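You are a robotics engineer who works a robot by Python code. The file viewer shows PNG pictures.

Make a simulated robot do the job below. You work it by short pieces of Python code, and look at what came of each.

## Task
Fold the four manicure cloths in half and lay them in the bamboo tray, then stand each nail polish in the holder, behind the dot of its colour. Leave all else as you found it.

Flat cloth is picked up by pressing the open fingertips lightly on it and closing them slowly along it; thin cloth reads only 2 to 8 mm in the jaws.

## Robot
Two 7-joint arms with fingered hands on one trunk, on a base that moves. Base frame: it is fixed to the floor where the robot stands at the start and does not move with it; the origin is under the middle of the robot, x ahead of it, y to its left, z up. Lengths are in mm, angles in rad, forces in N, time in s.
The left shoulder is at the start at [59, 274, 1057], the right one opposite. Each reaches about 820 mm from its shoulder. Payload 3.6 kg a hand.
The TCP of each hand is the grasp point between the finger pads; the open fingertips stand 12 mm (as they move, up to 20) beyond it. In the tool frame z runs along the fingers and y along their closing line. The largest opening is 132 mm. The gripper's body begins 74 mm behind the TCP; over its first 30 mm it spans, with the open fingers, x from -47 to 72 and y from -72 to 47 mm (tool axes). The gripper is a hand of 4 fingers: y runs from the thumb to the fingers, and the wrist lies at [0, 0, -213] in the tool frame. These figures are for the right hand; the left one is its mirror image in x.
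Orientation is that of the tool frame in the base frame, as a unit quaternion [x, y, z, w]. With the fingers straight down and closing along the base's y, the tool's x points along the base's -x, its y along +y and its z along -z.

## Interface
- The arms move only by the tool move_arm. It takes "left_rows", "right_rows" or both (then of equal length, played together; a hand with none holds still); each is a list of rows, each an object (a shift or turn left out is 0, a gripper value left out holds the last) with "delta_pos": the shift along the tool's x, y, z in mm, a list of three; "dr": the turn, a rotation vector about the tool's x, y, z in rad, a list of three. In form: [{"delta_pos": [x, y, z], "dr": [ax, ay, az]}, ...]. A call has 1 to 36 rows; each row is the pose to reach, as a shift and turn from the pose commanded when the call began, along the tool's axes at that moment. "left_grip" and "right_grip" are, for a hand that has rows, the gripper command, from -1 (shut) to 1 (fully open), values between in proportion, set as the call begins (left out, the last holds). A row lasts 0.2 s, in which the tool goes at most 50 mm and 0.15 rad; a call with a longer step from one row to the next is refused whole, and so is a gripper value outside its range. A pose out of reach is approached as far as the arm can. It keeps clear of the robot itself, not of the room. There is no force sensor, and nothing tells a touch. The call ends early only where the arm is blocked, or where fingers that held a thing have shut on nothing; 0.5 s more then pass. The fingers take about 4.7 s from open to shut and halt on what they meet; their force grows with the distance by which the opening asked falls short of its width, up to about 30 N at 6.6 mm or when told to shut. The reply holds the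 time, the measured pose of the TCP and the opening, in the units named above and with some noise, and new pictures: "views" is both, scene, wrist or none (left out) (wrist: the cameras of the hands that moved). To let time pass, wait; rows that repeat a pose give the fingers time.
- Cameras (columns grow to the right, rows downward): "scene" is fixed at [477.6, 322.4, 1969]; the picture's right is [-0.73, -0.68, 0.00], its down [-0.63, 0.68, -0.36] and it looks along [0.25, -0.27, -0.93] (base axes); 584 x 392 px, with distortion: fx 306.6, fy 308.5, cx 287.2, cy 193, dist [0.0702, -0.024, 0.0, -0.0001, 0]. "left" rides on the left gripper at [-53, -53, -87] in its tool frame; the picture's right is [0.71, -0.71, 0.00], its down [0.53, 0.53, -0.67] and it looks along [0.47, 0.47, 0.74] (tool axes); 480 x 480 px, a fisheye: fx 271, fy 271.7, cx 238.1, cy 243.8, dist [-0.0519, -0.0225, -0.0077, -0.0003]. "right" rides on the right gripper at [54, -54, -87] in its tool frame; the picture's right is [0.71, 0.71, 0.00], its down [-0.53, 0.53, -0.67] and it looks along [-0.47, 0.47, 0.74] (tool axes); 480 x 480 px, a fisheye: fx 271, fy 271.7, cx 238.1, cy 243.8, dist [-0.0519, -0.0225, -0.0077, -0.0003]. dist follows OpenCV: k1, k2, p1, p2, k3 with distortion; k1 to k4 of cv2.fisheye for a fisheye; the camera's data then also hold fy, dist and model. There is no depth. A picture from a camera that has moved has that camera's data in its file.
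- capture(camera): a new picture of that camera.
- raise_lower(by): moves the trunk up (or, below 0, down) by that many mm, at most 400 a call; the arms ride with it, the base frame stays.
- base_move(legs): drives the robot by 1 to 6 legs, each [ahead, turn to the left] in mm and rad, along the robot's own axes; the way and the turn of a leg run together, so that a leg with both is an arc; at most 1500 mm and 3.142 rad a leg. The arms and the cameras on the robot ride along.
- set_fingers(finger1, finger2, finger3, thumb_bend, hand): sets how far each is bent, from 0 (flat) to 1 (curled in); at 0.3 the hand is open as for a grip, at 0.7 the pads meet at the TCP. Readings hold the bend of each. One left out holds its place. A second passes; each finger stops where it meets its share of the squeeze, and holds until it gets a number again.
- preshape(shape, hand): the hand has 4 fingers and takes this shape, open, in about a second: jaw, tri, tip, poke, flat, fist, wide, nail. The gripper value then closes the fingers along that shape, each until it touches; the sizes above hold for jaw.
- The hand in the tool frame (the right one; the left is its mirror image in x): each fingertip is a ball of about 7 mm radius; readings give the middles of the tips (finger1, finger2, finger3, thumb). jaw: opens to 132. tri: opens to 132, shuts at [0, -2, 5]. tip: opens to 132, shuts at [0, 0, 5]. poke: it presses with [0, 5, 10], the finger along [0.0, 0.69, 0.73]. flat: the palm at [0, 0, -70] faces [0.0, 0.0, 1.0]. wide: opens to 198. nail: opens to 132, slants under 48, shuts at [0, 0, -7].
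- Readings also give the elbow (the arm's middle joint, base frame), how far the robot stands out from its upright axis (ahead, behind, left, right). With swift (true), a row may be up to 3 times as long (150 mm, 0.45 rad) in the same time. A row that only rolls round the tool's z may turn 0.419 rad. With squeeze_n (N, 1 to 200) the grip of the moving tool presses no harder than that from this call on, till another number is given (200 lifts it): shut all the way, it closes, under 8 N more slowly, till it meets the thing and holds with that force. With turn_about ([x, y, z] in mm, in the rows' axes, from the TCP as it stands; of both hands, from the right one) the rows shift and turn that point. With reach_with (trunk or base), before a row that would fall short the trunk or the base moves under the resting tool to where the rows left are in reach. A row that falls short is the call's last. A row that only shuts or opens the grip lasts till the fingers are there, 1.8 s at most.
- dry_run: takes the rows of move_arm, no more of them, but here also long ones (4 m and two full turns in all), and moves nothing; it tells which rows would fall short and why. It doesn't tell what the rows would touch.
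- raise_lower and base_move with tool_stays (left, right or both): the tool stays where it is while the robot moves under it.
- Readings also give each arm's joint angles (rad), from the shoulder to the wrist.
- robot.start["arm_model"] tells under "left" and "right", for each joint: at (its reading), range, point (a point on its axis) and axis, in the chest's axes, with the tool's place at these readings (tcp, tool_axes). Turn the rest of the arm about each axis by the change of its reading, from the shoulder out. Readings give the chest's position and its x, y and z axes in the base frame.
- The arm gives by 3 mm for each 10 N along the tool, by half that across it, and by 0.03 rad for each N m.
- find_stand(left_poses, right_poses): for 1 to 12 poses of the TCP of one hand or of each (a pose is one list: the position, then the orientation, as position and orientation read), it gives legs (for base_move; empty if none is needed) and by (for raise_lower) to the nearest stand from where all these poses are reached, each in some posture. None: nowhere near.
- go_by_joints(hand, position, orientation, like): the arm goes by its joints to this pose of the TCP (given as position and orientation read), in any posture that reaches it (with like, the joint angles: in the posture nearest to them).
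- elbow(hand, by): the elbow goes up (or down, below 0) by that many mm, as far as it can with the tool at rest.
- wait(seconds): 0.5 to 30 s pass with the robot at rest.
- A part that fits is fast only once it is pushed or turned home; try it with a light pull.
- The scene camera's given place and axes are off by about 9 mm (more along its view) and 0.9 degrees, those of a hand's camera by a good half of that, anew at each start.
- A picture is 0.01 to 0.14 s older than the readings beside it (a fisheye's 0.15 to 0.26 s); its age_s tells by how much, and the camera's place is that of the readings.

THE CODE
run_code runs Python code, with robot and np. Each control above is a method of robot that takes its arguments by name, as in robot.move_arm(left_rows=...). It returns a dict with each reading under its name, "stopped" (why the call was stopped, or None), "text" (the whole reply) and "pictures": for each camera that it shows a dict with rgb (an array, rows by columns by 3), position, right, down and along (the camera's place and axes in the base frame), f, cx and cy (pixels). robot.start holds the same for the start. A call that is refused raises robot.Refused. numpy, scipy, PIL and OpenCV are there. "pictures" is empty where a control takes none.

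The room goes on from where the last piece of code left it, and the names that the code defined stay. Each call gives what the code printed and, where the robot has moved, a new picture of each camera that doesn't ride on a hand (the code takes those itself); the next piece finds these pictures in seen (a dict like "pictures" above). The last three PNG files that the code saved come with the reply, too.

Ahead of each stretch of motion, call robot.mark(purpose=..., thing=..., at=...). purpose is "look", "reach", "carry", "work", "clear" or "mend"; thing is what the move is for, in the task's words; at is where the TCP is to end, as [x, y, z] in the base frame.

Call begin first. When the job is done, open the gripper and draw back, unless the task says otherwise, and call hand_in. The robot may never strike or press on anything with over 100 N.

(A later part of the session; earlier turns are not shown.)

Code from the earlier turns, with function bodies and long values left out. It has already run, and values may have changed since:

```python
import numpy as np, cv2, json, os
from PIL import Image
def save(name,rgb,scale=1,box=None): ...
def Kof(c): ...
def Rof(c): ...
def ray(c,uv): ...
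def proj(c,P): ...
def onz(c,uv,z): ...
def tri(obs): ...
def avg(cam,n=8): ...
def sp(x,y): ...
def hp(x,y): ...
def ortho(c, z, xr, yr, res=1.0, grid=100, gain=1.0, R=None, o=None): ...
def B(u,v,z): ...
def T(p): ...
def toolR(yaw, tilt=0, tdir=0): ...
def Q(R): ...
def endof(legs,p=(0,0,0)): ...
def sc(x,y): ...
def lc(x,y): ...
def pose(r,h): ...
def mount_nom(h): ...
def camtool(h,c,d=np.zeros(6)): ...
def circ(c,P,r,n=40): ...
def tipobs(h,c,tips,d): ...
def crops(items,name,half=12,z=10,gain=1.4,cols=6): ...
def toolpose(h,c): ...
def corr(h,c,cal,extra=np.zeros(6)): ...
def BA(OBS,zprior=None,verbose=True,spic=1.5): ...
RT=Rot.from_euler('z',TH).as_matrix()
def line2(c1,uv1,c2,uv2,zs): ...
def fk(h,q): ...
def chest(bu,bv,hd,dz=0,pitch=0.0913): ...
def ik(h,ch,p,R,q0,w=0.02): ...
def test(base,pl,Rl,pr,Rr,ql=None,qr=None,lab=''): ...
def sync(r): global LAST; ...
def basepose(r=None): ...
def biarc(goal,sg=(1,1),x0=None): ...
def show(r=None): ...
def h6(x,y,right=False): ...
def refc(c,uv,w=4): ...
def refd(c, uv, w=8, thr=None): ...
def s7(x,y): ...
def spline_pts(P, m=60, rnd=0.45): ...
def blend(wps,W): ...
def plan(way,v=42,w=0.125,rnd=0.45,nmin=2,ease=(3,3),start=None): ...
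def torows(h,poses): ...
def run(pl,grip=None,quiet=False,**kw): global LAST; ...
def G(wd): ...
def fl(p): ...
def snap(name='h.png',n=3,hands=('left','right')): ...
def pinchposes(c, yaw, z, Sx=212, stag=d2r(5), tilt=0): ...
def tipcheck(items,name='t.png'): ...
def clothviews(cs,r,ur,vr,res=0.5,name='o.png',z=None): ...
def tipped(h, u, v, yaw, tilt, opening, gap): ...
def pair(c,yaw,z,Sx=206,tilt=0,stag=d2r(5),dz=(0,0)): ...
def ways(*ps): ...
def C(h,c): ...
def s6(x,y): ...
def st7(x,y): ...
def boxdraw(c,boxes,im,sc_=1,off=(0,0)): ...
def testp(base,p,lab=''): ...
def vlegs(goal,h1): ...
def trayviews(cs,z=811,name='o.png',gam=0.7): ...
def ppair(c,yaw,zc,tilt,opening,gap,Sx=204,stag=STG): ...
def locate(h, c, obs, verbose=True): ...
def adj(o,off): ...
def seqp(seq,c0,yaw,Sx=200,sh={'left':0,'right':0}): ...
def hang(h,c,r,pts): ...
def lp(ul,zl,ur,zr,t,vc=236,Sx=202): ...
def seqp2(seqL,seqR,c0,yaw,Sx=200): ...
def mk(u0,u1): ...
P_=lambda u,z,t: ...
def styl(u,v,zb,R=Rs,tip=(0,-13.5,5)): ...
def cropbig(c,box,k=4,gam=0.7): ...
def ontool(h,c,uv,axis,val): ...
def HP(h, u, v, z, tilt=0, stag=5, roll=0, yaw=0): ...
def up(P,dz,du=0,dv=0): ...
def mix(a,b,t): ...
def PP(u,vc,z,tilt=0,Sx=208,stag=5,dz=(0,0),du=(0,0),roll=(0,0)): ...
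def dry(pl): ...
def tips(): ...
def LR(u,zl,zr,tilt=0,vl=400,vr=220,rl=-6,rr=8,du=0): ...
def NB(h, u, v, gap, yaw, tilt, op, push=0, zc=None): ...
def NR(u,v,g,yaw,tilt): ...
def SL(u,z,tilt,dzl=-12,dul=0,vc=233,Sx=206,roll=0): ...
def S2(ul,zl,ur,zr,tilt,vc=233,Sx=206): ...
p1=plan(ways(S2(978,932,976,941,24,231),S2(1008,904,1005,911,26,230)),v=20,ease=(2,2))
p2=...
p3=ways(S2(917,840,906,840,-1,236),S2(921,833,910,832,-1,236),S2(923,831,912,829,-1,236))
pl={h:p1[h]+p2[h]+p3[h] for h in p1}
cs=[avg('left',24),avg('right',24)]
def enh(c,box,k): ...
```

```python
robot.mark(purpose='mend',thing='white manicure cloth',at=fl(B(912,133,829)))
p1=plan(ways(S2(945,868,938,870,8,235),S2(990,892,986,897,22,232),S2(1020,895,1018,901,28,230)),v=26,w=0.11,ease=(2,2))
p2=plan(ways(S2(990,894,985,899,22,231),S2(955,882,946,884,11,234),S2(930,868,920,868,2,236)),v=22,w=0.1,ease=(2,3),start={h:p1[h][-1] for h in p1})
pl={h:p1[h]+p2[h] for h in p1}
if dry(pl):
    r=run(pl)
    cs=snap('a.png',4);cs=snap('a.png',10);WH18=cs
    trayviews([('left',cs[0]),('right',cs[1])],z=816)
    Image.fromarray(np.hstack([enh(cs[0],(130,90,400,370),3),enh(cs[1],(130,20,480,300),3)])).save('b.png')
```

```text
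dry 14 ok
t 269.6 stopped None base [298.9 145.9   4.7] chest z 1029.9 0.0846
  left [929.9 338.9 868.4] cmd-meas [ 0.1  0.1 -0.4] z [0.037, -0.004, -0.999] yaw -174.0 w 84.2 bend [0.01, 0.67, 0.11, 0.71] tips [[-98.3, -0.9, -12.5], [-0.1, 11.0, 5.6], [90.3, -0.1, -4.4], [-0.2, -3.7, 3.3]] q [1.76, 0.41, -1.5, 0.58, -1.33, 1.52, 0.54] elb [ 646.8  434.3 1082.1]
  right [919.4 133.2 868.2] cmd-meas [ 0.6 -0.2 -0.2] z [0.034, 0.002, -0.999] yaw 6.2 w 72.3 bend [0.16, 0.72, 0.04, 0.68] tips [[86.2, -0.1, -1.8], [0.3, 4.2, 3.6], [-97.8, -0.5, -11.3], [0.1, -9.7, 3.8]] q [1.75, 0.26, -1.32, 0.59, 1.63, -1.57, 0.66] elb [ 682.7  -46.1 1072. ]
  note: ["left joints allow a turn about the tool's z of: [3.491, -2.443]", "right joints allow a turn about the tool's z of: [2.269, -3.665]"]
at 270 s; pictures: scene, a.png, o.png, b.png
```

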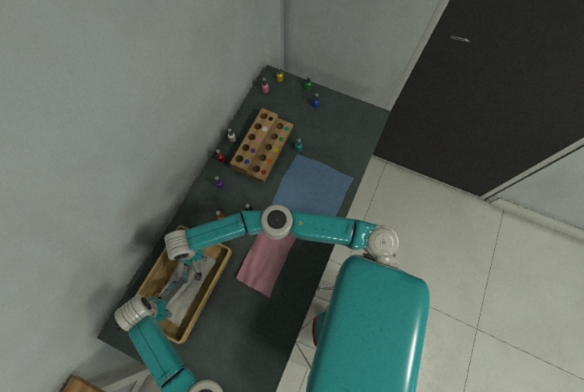

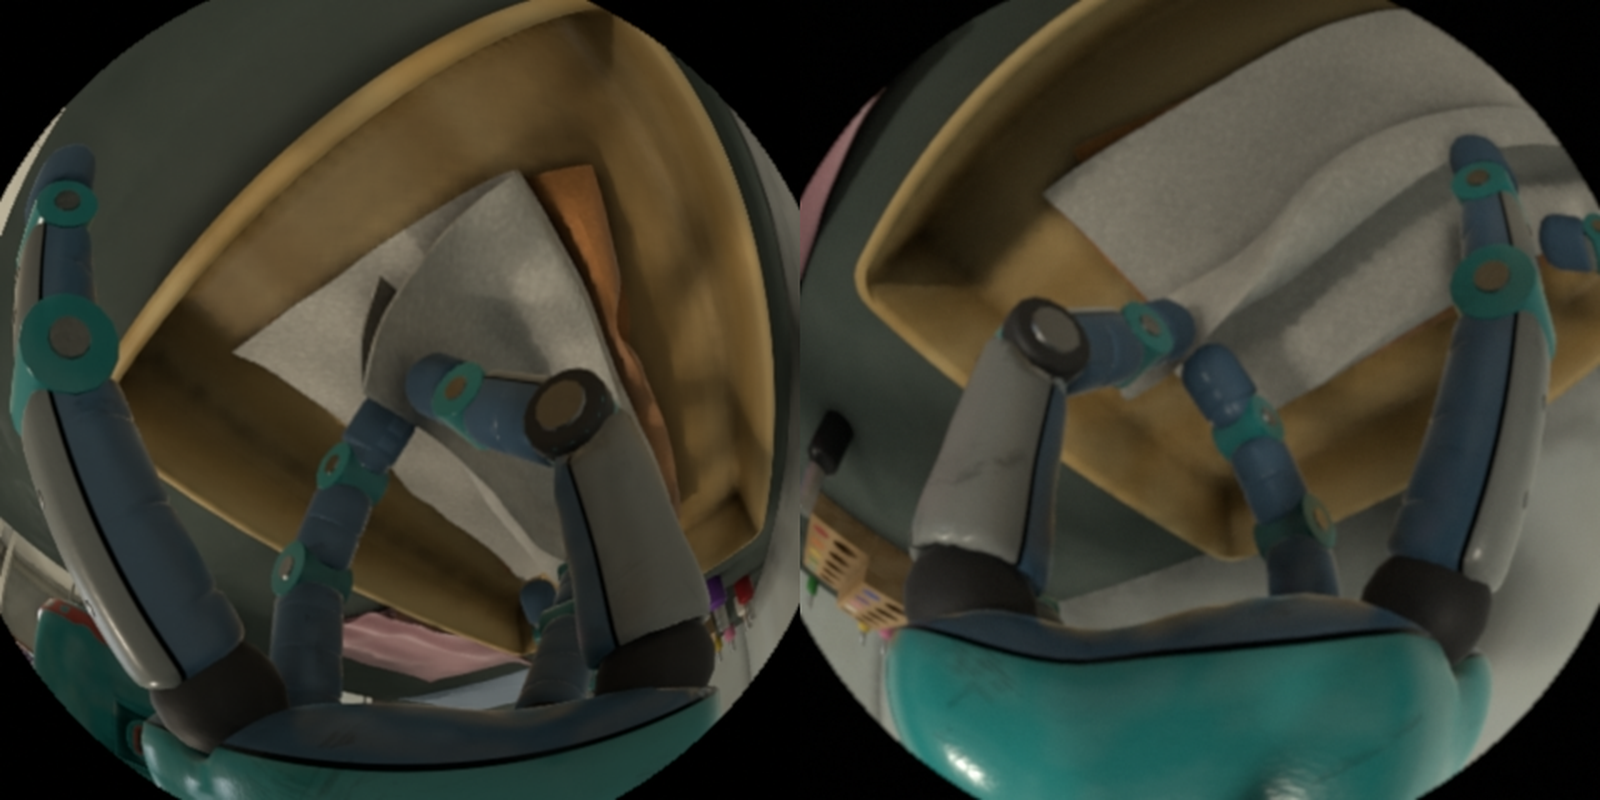

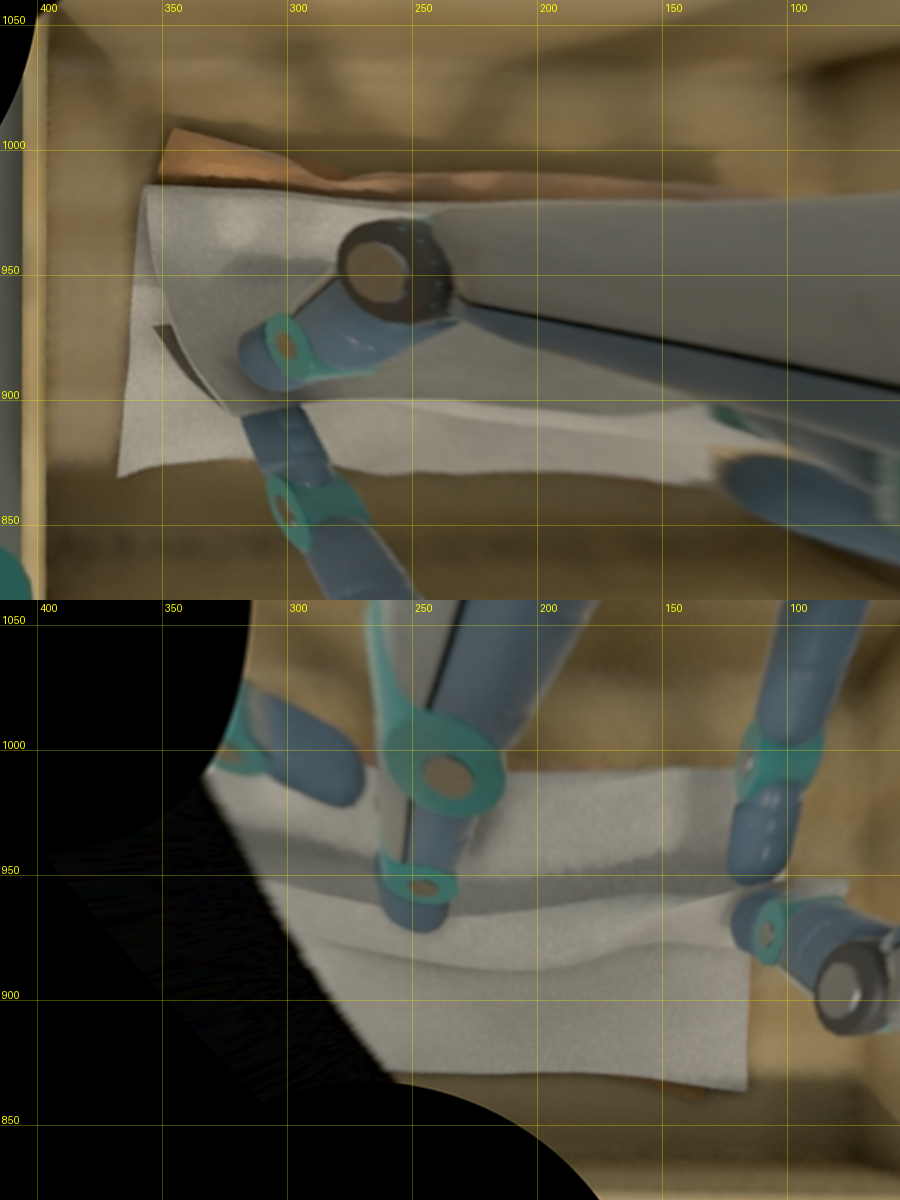

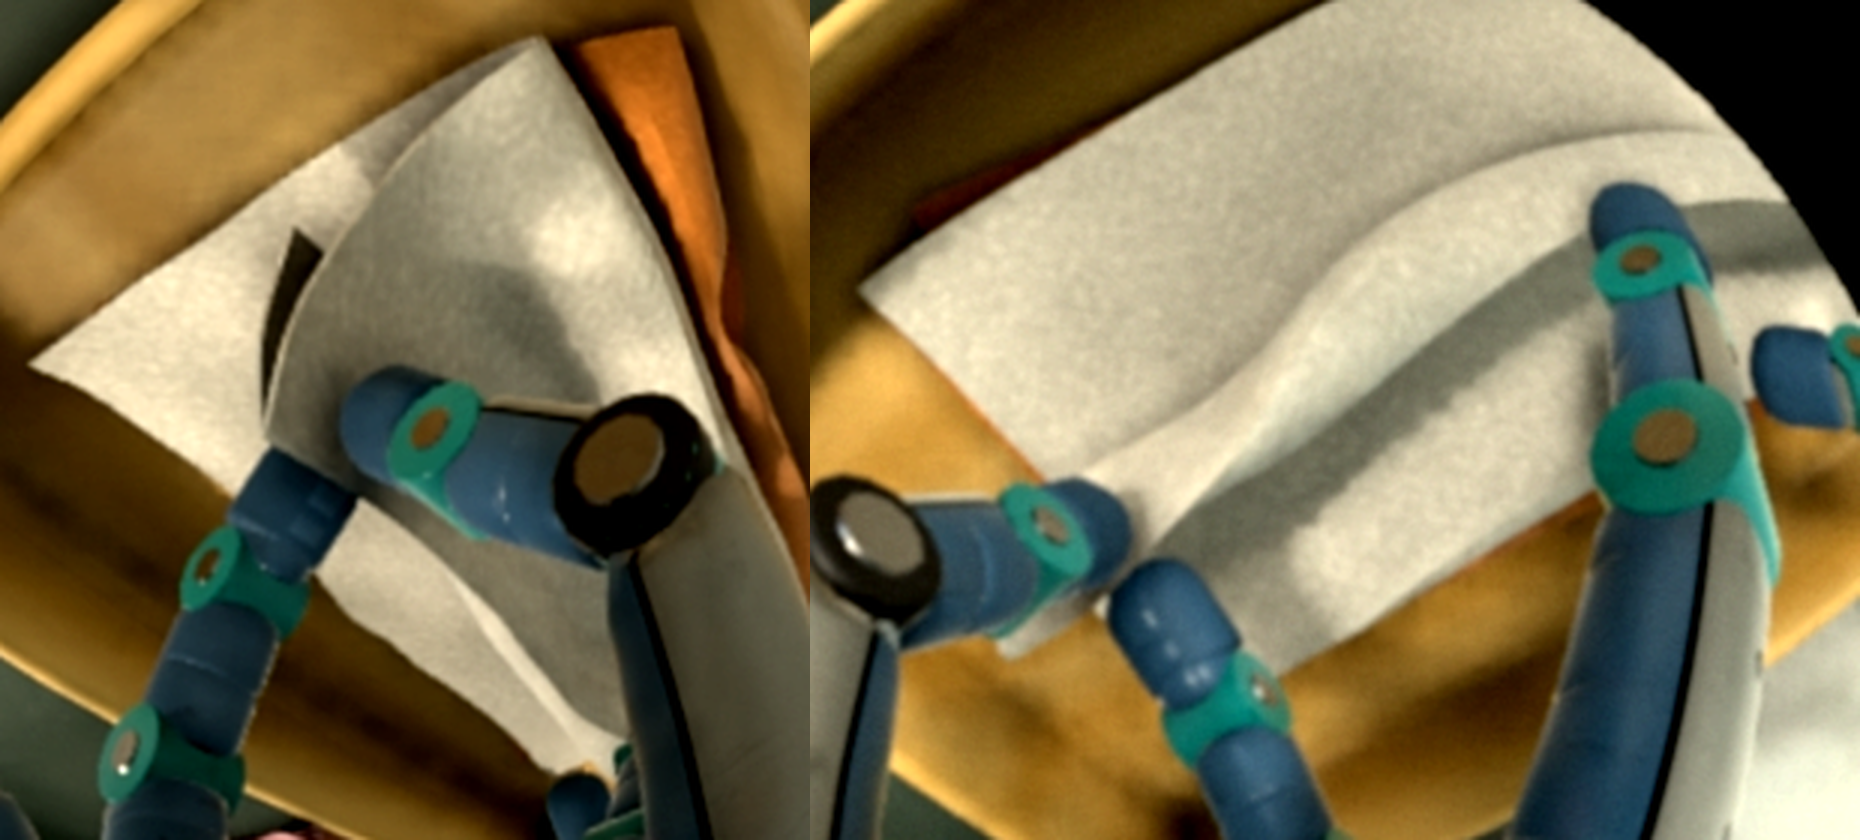

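```python
p1=plan(ways(S2(972,890,964,894,17,233,210),S2(1018,888,1014,894,28,231,211)),v=26,w=0.11,ease=(2,2))
p2=plan(ways(S2(988,882,980,886,21,232,211),S2(960,866,948,868,11,234,211),S2(950,856,938,856,7,235,211)),v=22,w=0.1,ease=(2,2),start={h:p1[h][-1] for h in p1})
p3=ways(S2(954,848,942,847,8,235,211),S2(963,840,951,838,10,235,211),S2(972,835,960,832,12,235,211),S2(977,834,965,831,13,235,211))
pl={h:p1[h]+p2[h]+p3[h] for h in p1}
if dry(pl):
    r=run(pl)
    cs=snap('a.png',4);cs=snap('a.png',10);WH19=cs
    trayviews([('left',cs[0]),('right',cs[1])],z=816)
    Image.fromarray(np.hstack([enh(cs[0],(100,110,370,390),3),enh(cs[1],(100,0,450,280),3)])).save('b.png')
```

```text
dry 16 ok
t 273.5 stopped None base [298.9 145.9   4.7] chest z 1029.9 0.0845
  left [976.9 340.9 835.2] cmd-meas [ 0.1 -0.4 -1.2] z [0.223, 0.001, -0.975] yaw -174.1 w 84.5 bend [0.01, 0.67, 0.11, 0.71] tips [[-98.3, -0.9, -12.5], [-0.1, 11.0, 5.6], [90.3, -0.1, -4.4], [-0.5, -4.9, 4.1]] q [1.7, 0.33, -1.52, 0.45, -1.41, 1.3, 0.48] elb [ 648.4  416.2 1057. ]
  right [964.1 129.4 831.4] cmd-meas [ 0.9  0.1 -0.4] z [0.223, -0.001, -0.975] yaw 6.4 w 72.3 bend [0.16, 0.72, 0.04, 0.68] tips [[86.2, -0.1, -1.8], [0.3, 4.2, 3.6], [-97.8, -0.5, -11.3], [0.1, -9.7, 3.8]] q [1.7, 0.23, -1.38, 0.55, 1.52, -1.36, 0.64] elb [ 682.5  -41.9 1051. ]
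  note: ["left joints allow a turn about the tool's z of: [3.491, -2.443]", "right joints allow a turn about the tool's z of: [2.269, -3.665]"]
at 274 s; pictures: scene, a.png, o.png, b.png
```

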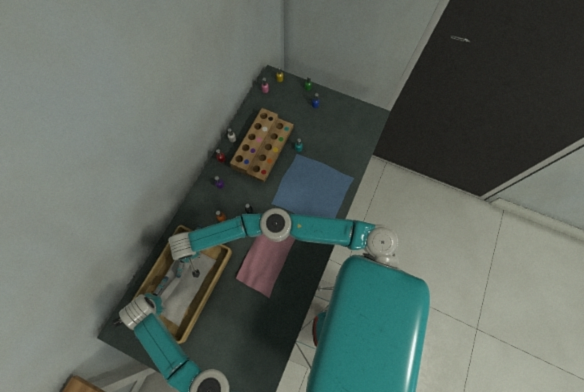

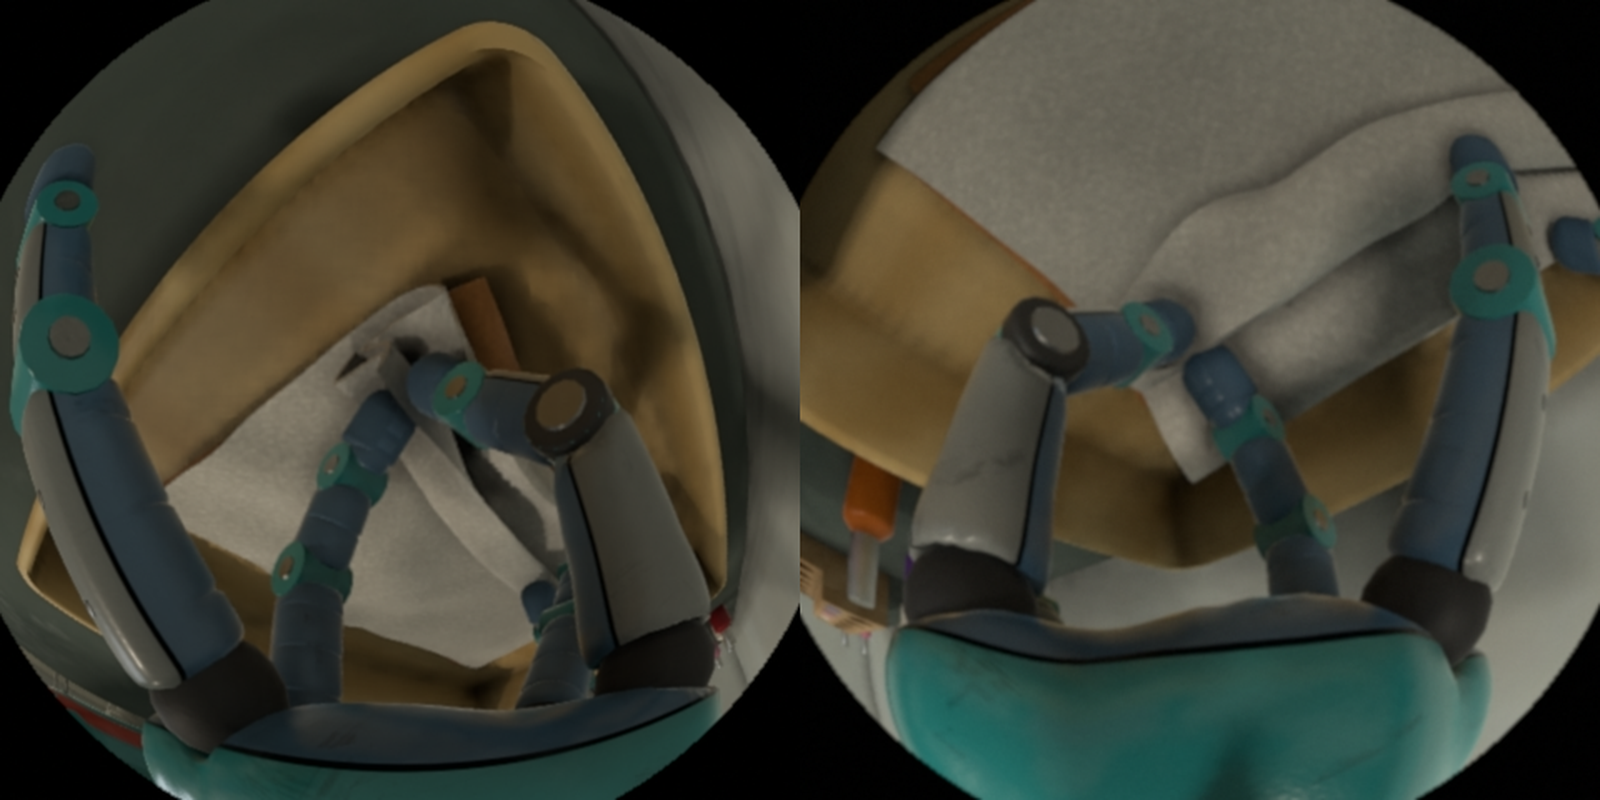

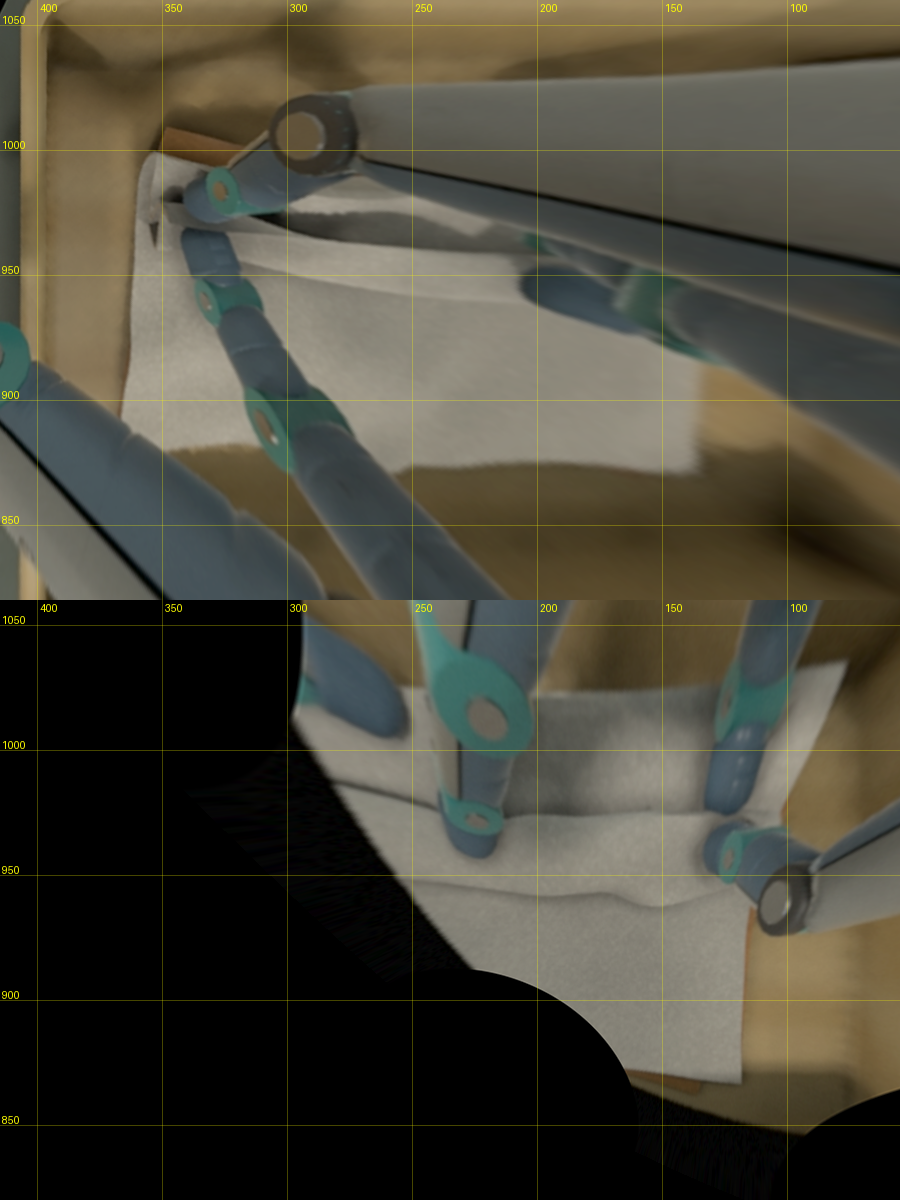

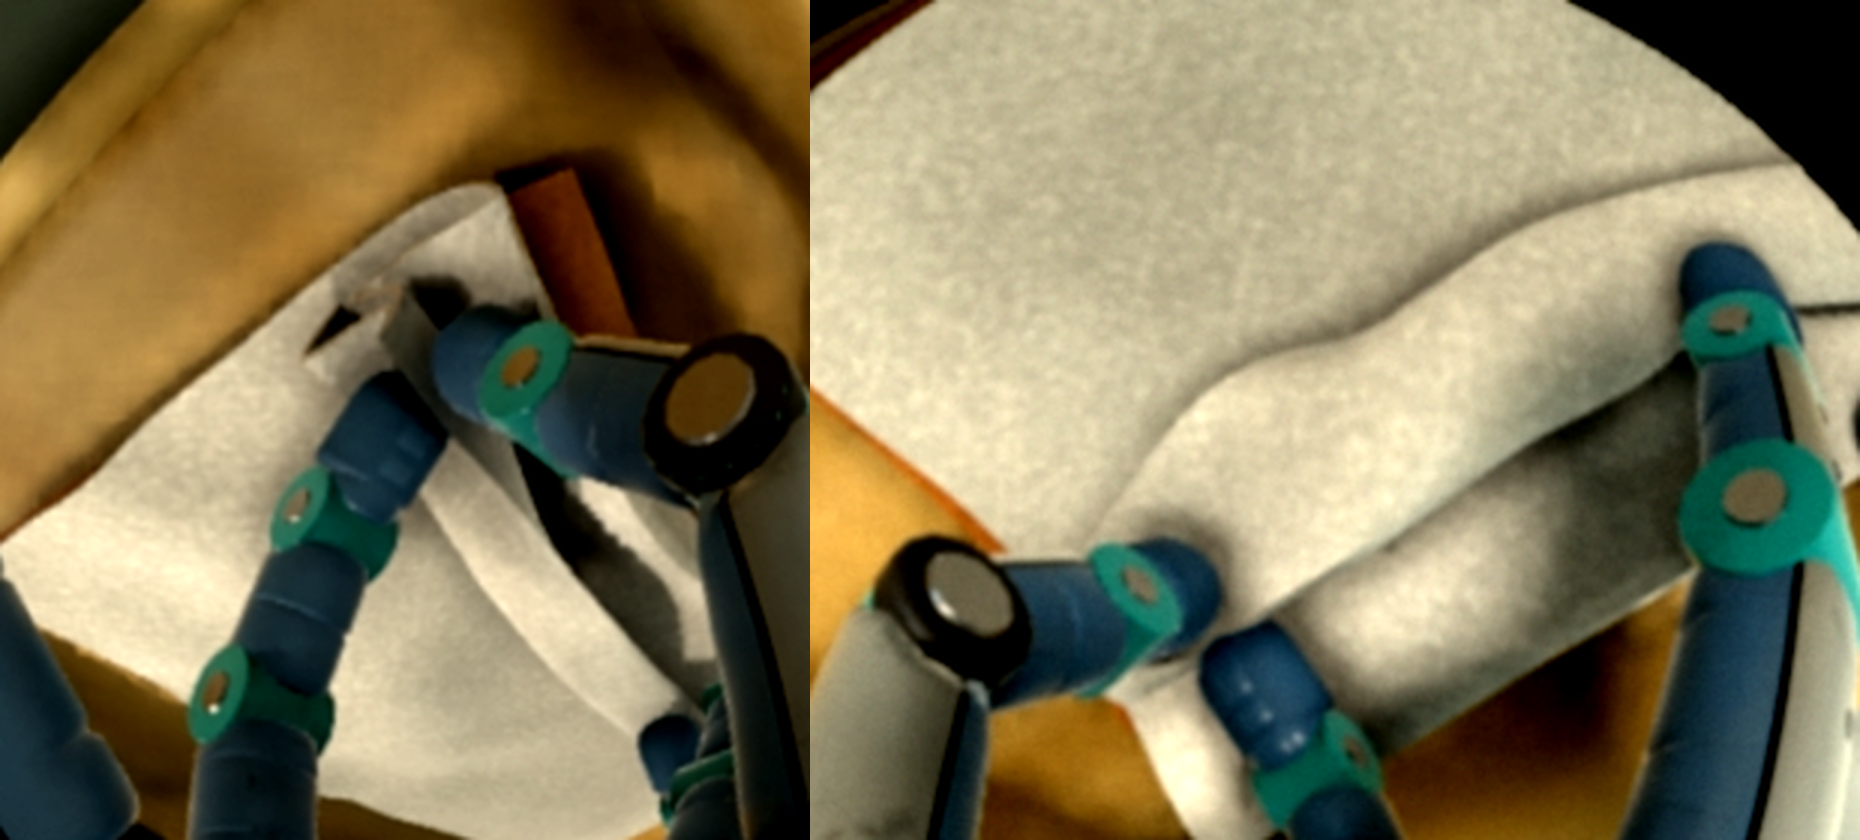

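```python
pl=ways(S2(975,837,963,832,12,235,211),S2(968,837,956,831.5,10,235,211),S2(958,835.5,946,830.5,7.5,235.5,211),S2(947,833.5,935,829.5,5,236,211),S2(938,832,926,829,2.5,236,211),S2(932,831.5,920,828.5,1,236,211),S2(929,831,917,828.5,0,236,211))
if dry(pl):
    r=run(pl)
    cs=snap('a.png',4);cs=snap('a.png',10);WH20=cs
    trayviews([('left',cs[0]),('right',cs[1])],z=816)
    Image.fromarray(np.hstack([enh(cs[0],(120,100,390,380),3),enh(cs[1],(100,0,450,280),3)])).save('b.png')
```

```text
dry 7 ok
t 275.4 stopped None base [298.9 145.9   4.7] chest z 1030.0 0.0846
  left [928.8 341.  831.5] cmd-meas [ 0.2  0.5 -0.5] z [-0.001, 0.002, -1.0] yaw -174.2 w 84.2 bend [0.01, 0.67, 0.11, 0.71] tips [[-98.3, -0.9, -12.5], [-0.5, 11.2, 5.9], [90.3, -0.1, -4.4], [0.5, -4.0, 3.6]] q [1.7, 0.33, -1.5, 0.46, -1.35, 1.51, 0.47] elb [ 648.7  417.  1056.9]
  right [917.  130.9 829.3] cmd-meas [ 0.  -0.4 -0.8] z [-0.002, -0.004, -1.0] yaw 6.2 w 72.3 bend [0.16, 0.72, 0.04, 0.68] tips [[86.2, -0.1, -1.8], [0.3, 4.2, 3.6], [-97.8, -0.5, -11.3], [0.1, -9.7, 3.8]] q [1.69, 0.22, -1.31, 0.53, 1.61, -1.55, 0.62] elb [ 681.8  -38.5 1048.9]
  note: ["left joints allow a turn about the tool's z of: [3.491, -2.443]", "right joints allow a turn about the tool's z of: [2.269, -3.491]"]
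at 276 s; pictures: scene, a.png, o.png, b.png
```

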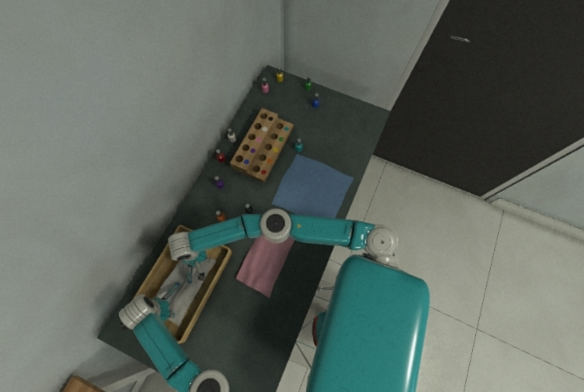

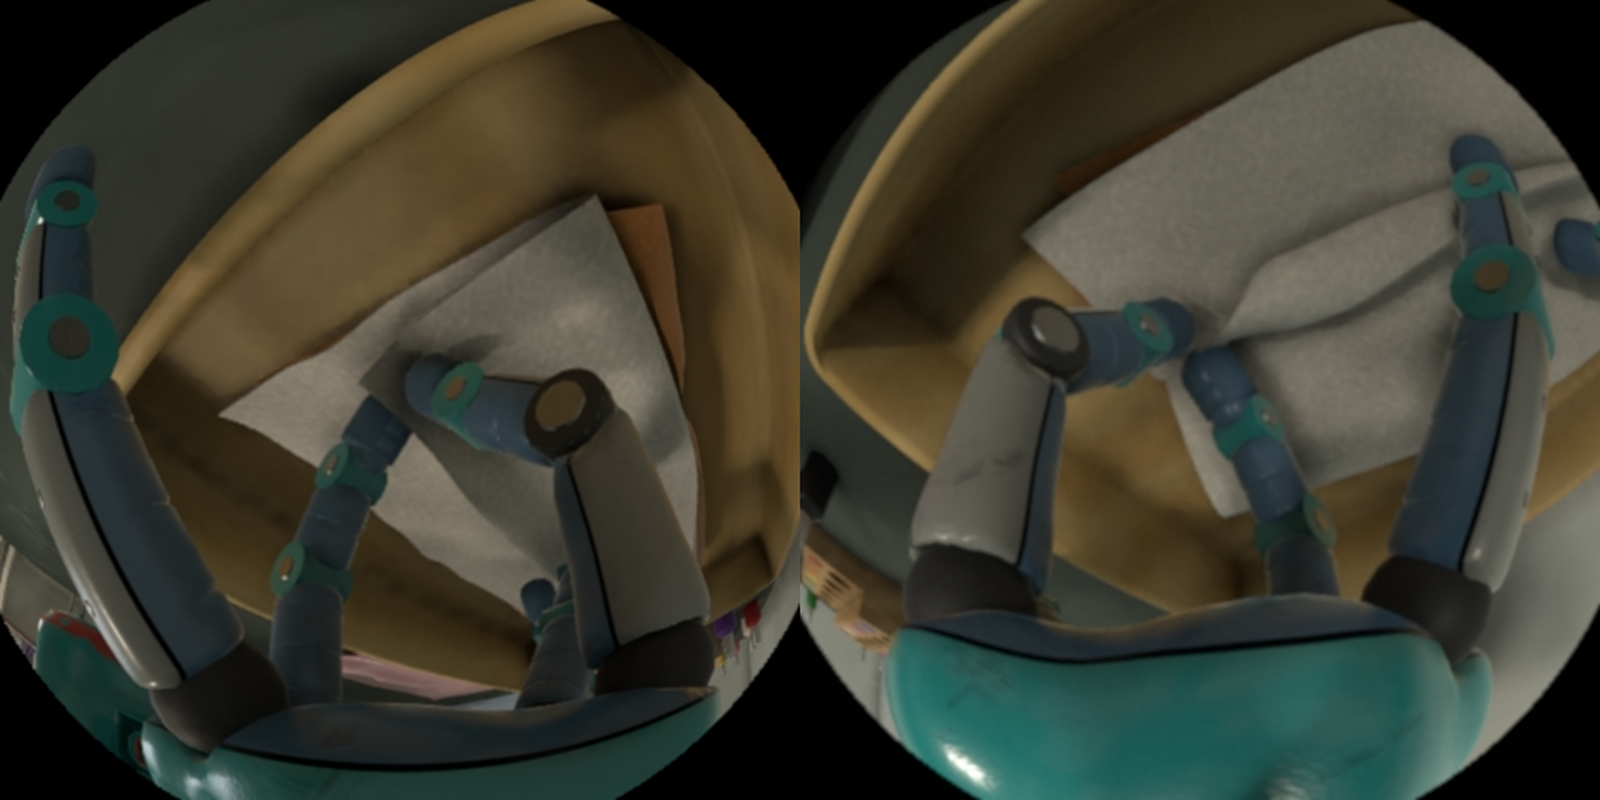

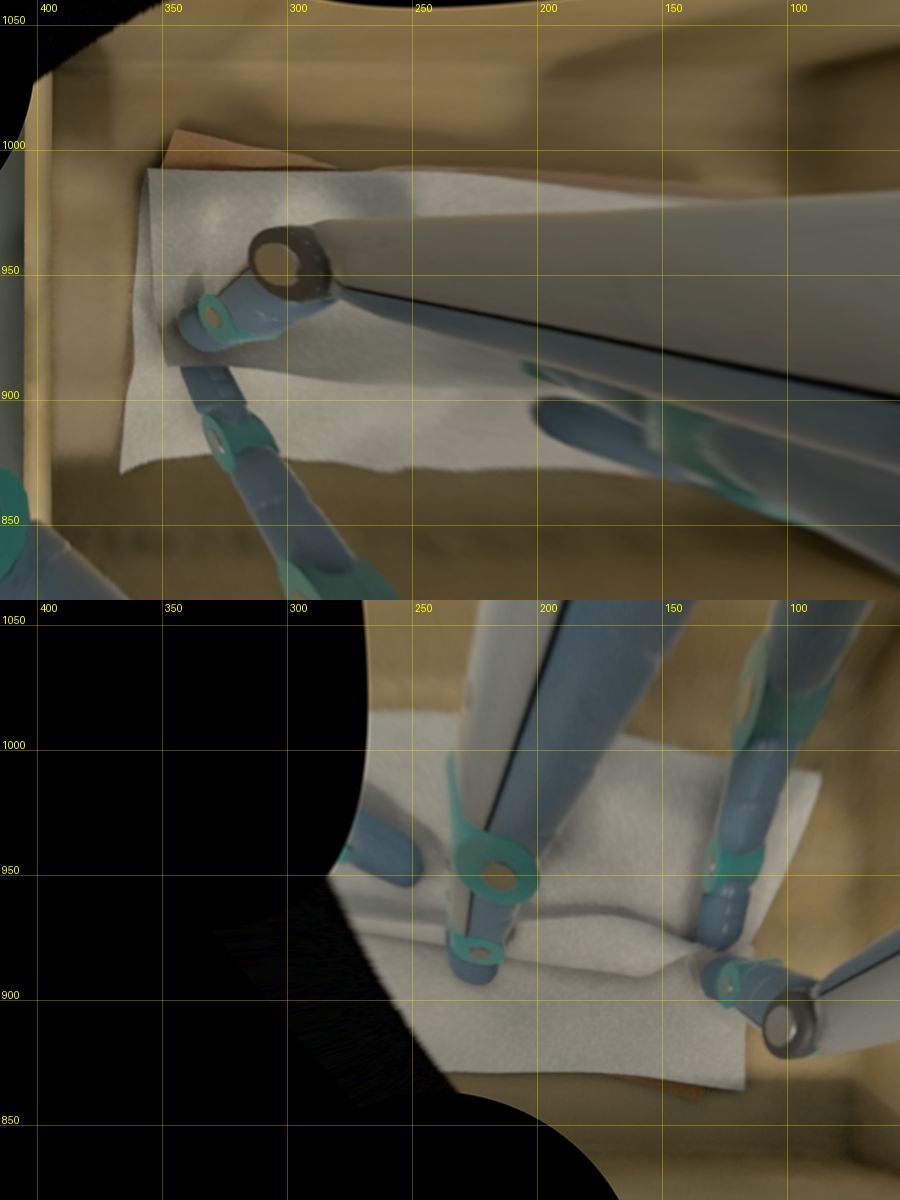

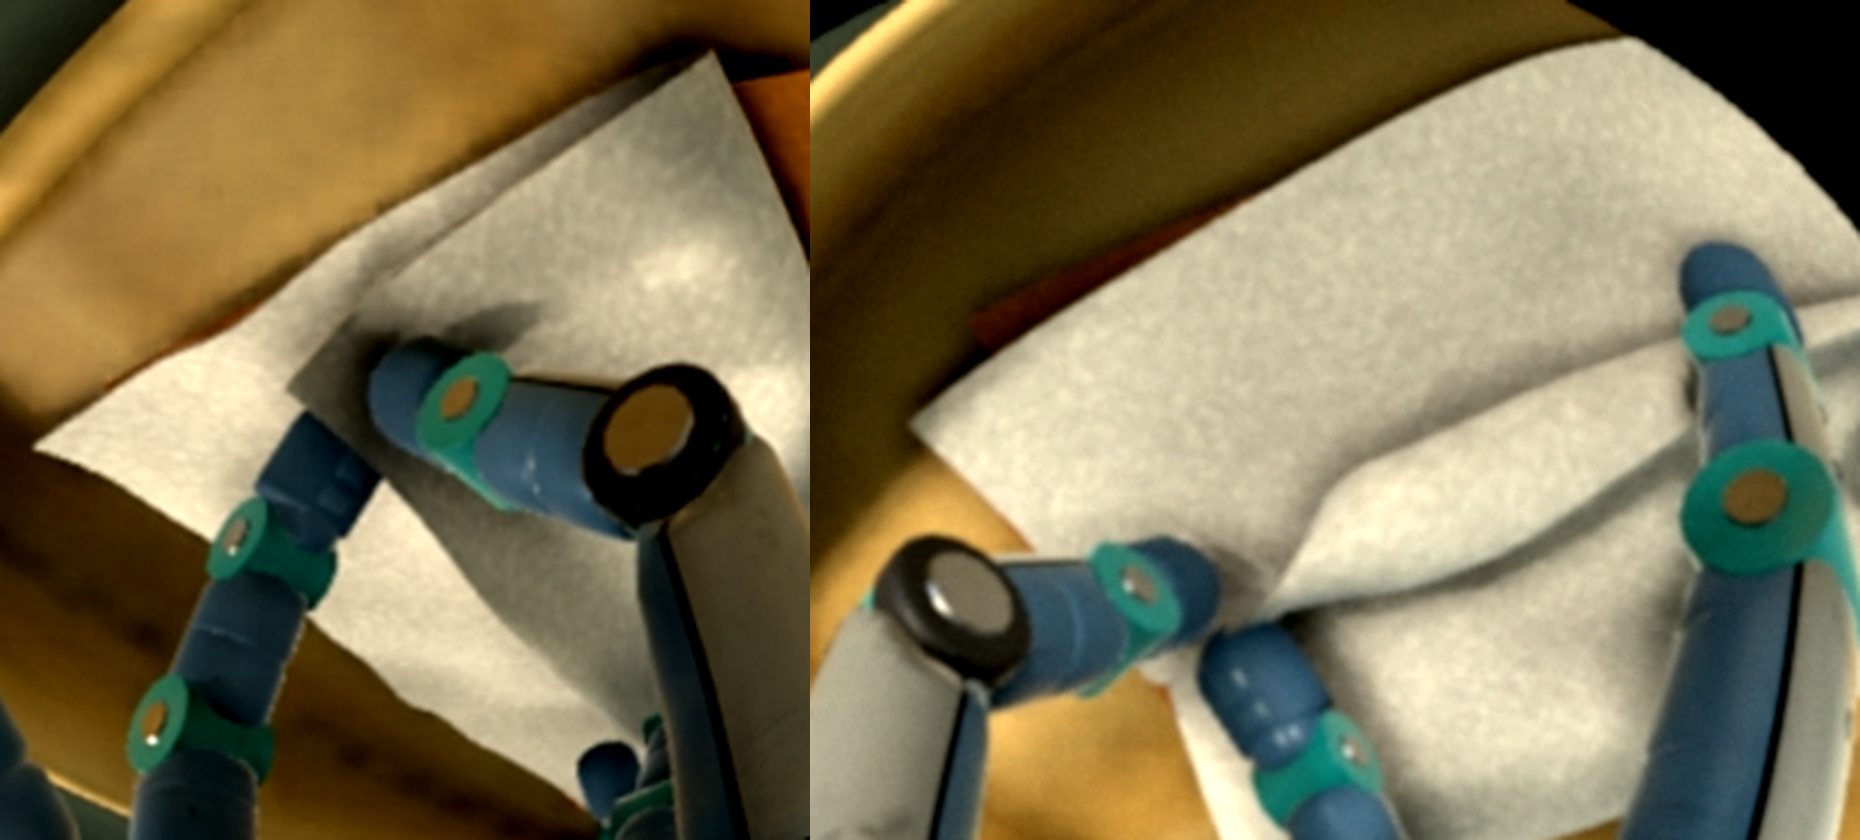

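```python
def S3(u,z,tilt,vc,dzl=-10,dul=0): return S2(u+dul,z+dzl,u,z,tilt,vc,210)
pl=plan(ways(S2(950,875,940,880,10,235,210),S3(950,940,18,235,-10,4),S3(900,1015,18,235),S3(850,1095,15,240),S3(720,1095,5,280),S3(580,1070,-3,295),S3(566,1035,-3,295)),v=40,ease=(3,4))
p2=plan(ways(S3(580,1008,-3,295),S3(640,953,0,295),S3(720,878,6,295),S3(770,838,12,295,-8),S3(784,832,14,295,-4)),v=32,ease=(2,3),start={h:pl[h][-1] for h in pl})
if dry({h:pl[h]+p2[h] for h in pl}):
    r=run(pl,quiet=True);r=run(p2)
    cs=snap('a.png',4);cs=snap('a.png',8);WH21=cs
```

```text
dry 29 ok
  note: ["left joints allow a turn about the tool's z of: [4.538, -1.745]", "right joints allow a turn about the tool's z of: [1.745, -4.887]"]
t 282.4 stopped None base [298.9 145.9   4.7] chest z 1030.2 0.0844
  left [784.2 399.3 828.4] cmd-meas [-0.2  0.7 -0.4] z [0.242, 0.003, -0.97] yaw -174.0 w 84.5 bend [0.01, 0.67, 0.11, 0.71] tips [[-98.3, -0.9, -12.5], [-0.5, 11.2, 5.9], [90.3, -0.1, -4.4], [-0.6, -4.4, 3.8]] q [1.71, 1.08, -1.63, 1.9, -1.64, 1.16, 1.22] elb [ 566.4  622.3 1117.9]
  right [783.4 188.9 832.6] cmd-meas [ 0.6  1.1 -0.6] z [0.242, -0.003, -0.97] yaw 6.4 w 72.3 bend [0.16, 0.72, 0.04, 0.68] tips [[86.2, -0.1, -1.8], [0.3, 4.2, 3.6], [-97.8, -0.5, -11.3], [0.1, -9.7, 3.8]] q [1.84, 0.43, -1.56, 1.54, 1.54, -1.31, 1.47] elb [ 687.1  -89.3 1107.1]
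  note: ["left joints allow a turn about the tool's z of: [4.189, -1.745]", "right joints allow a turn about the tool's z of: [1.571, -4.363]"]
at 282 s; pictures: scene, a.png
```

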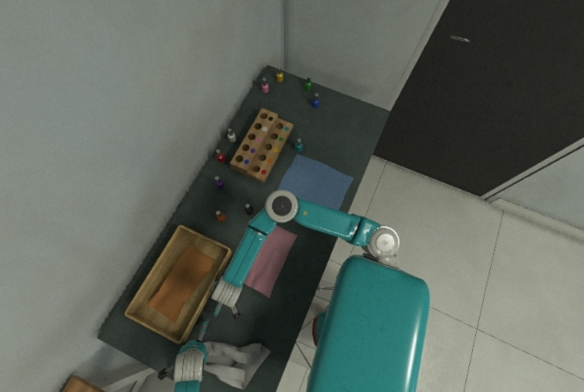

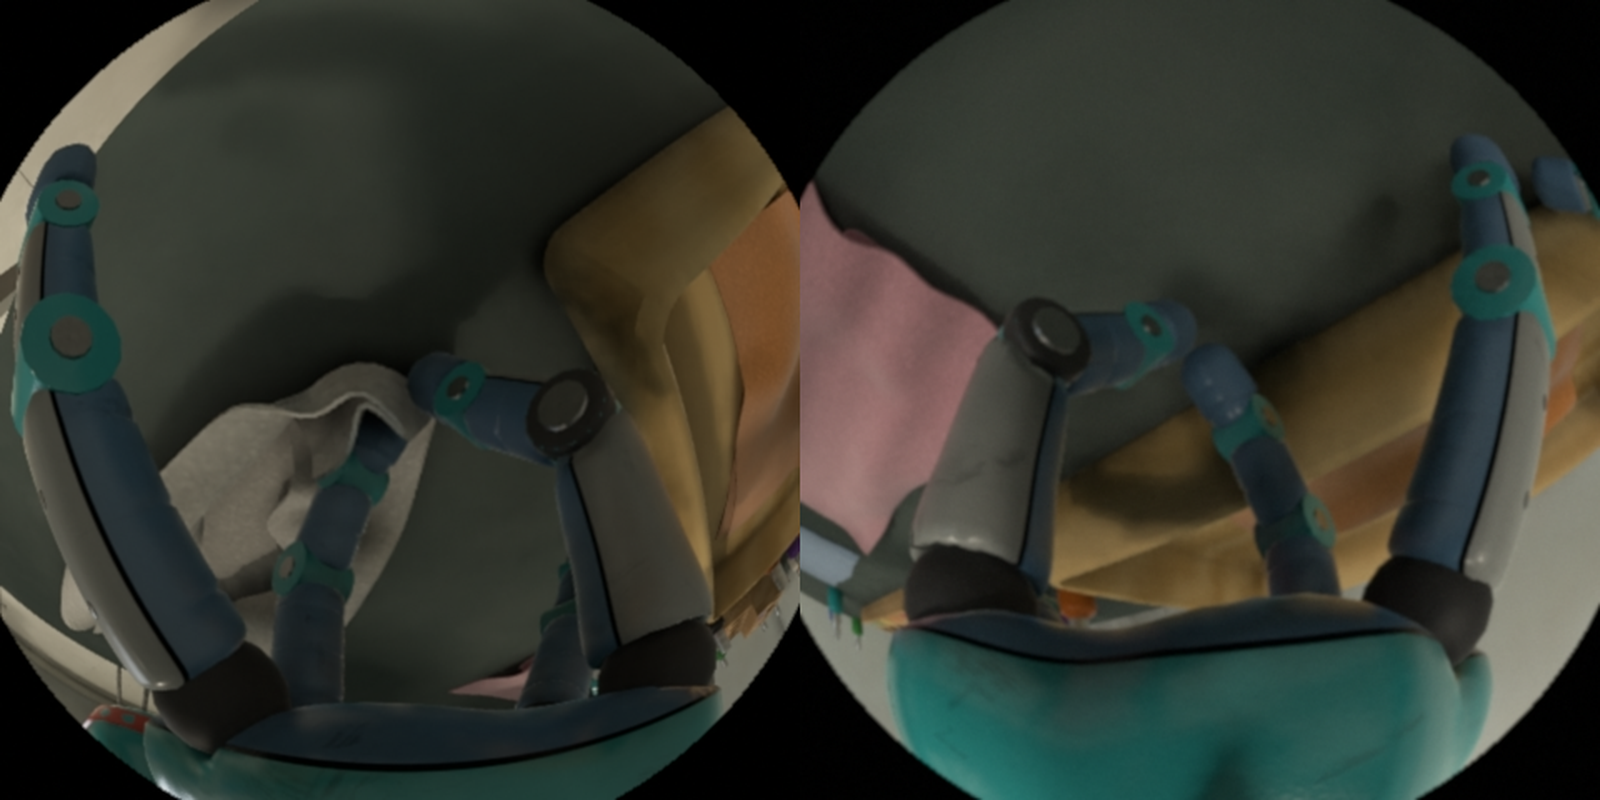

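```python
s=avg('scene',24);cc=C('scene',s);cc['rgb']=((s['rgb']/255.)**.7*255).astype(np.uint8)
a=np.array(ortho(cc,806,(470,860),(100,520),0.45,50,1.0,RT,np.zeros(3)))
c=C('left',avg('left',16));c['rgb']=((c['rgb']/255.)**.7*255).astype(np.uint8)
b=np.array(ortho(c,806,(470,860),(100,520),0.45,50,1.0,RT,np.zeros(3)))
Image.fromarray(np.hstack([a,b])).save('o.png')
Image.fromarray(enh(s,(160,320,290,392),10)).save('s.png')
```

```text
at 282 s; pictures: o.png, s.png
```

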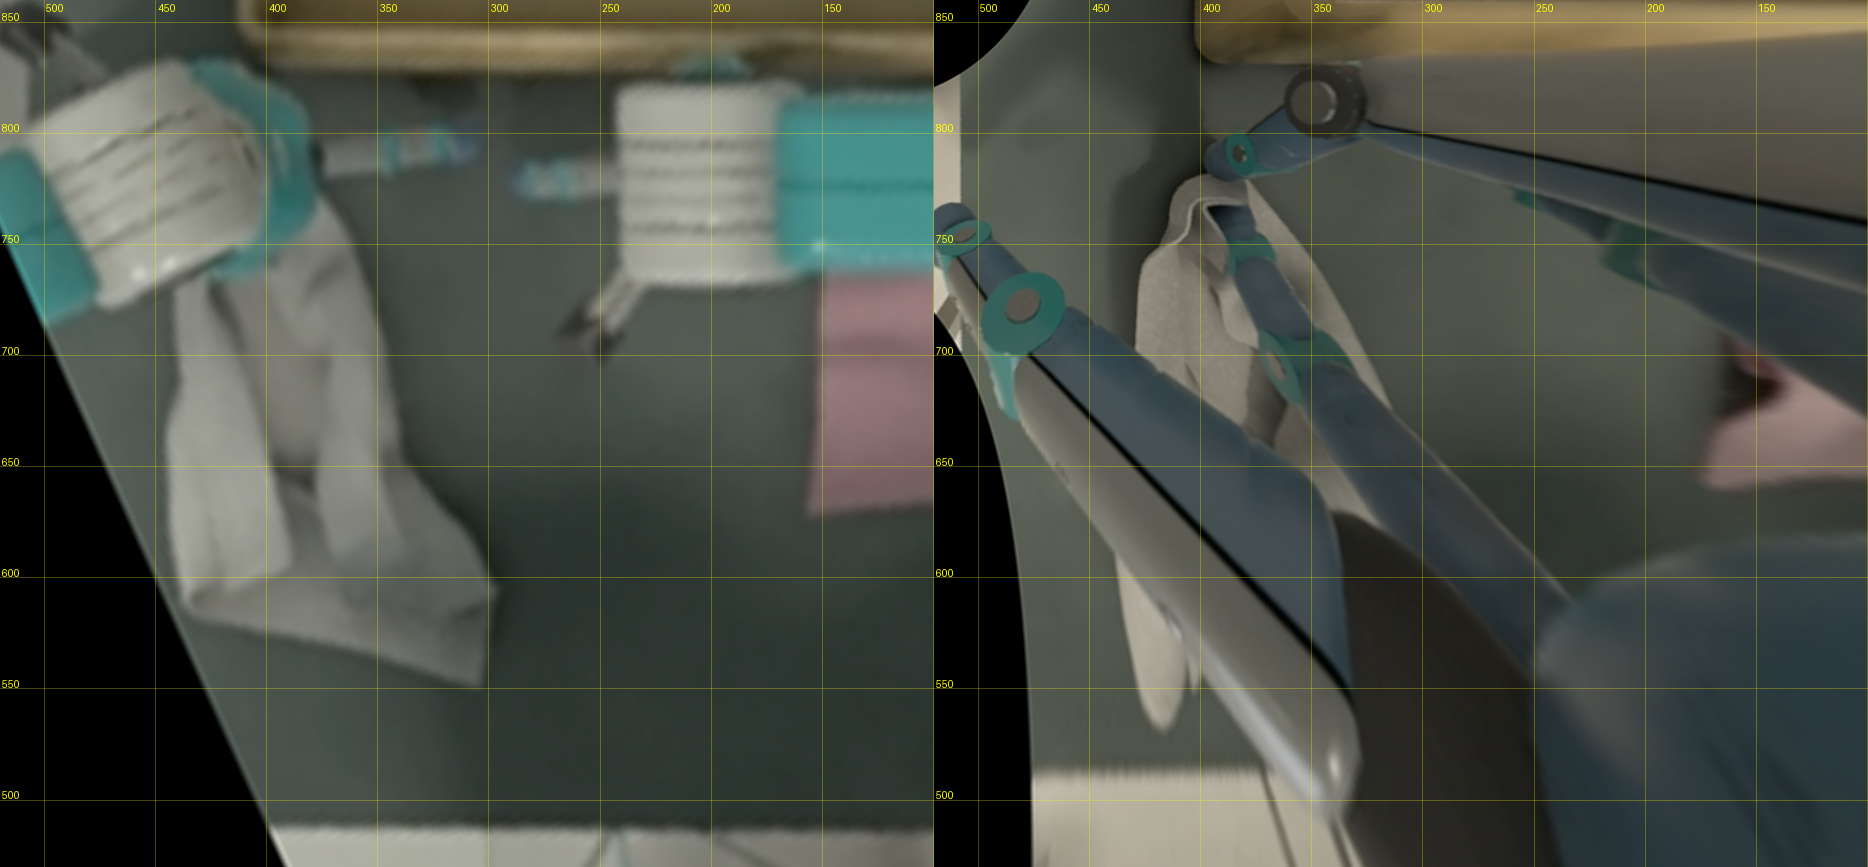

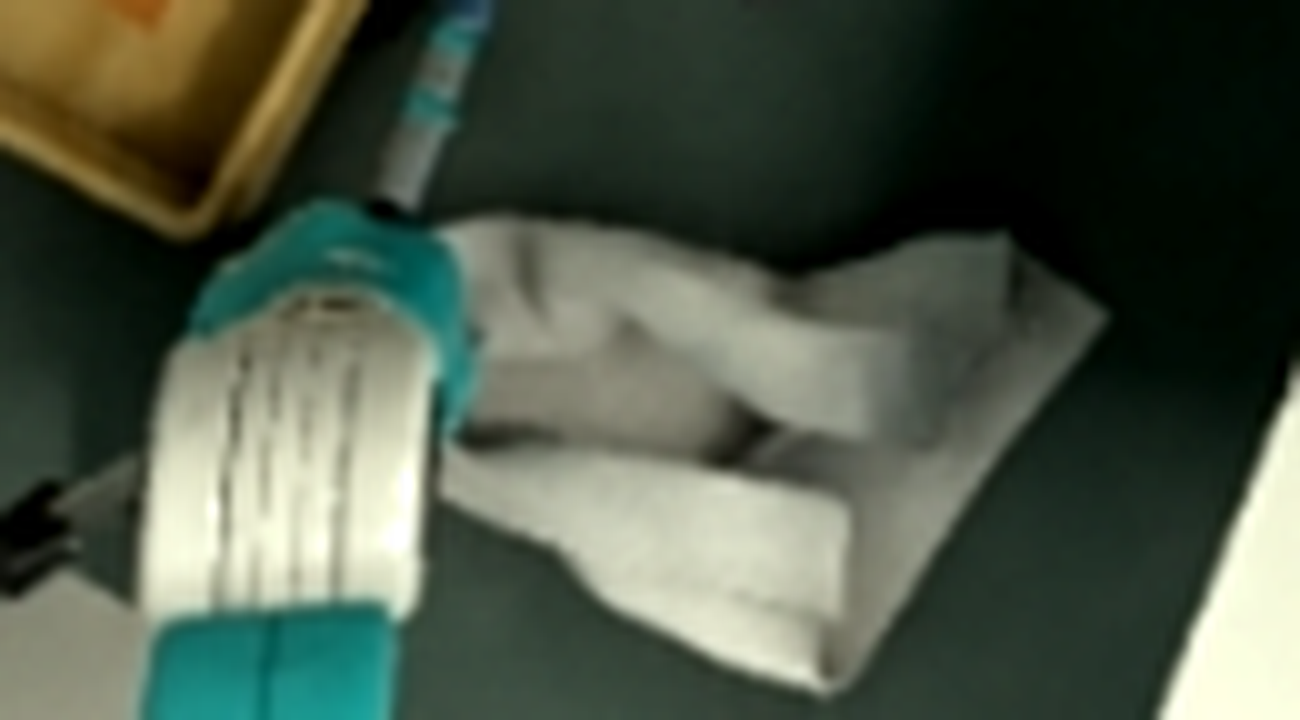

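```python
robot.mark(purpose='mend',thing='white manicure cloth',at=fl(B(610,330,900)))
pl=plan({'right':[HP('right',765,200,880,10,6),HP('right',660,270,915,3,6),HP('right',625,305,905,0,6)]},v=36,ease=(3,3))
if dry(pl):
    r=run(pl,grip=G(50))
    cs=snap('a.png',4,('right',));cs=snap('a.png',12,('right',));WH22=cs[0]
    c=C('right',WH22);c['rgb']=((c['rgb']/255.)**.7*255).astype(np.uint8)
    ortho(c,812,(520,800),(260,480),0.28,20,1.0,RT,np.zeros(3)).save('o.png')
```

```text
dry 9 ok
t 285.0 stopped None base [298.9 145.9   4.7] chest z 1030.5 0.0842
  left [783.8 400.  828.5] cmd-meas [ 0.2  0.  -0.5] z [0.24, 0.002, -0.971] yaw -173.9 w 84.5 bend [0.01, 0.67, 0.11, 0.71] tips [[-98.3, -0.9, -12.5], [-0.5, 11.2, 5.9], [90.3, -0.1, -4.4], [-0.6, -4.4, 3.8]] q [1.71, 1.09, -1.63, 1.9, -1.64, 1.16, 1.22] elb [ 565.4  622.6 1118. ]
  right [624.5 304.6 905. ] cmd-meas [0.5 0.4 0. ] z [0.003, -0.003, -1.0] yaw 6.2 w 50.2 bend [0.04, 0.55, 0.06, 0.54] tips [[96.4, -0.2, -10.3], [-0.6, 30.9, 4.3], [-96.0, -0.2, -9.9], [0.2, -31.9, 4.6]] q [1.94, 0.1, -1.26, 1.38, 1.77, -1.57, 1.66] elb [ 651.6   16.7 1114.9]
  note: ["right joints allow a turn about the tool's z of: [0.0, -4.538]"]
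at 285 s; pictures: scene, a.png, o.png
```

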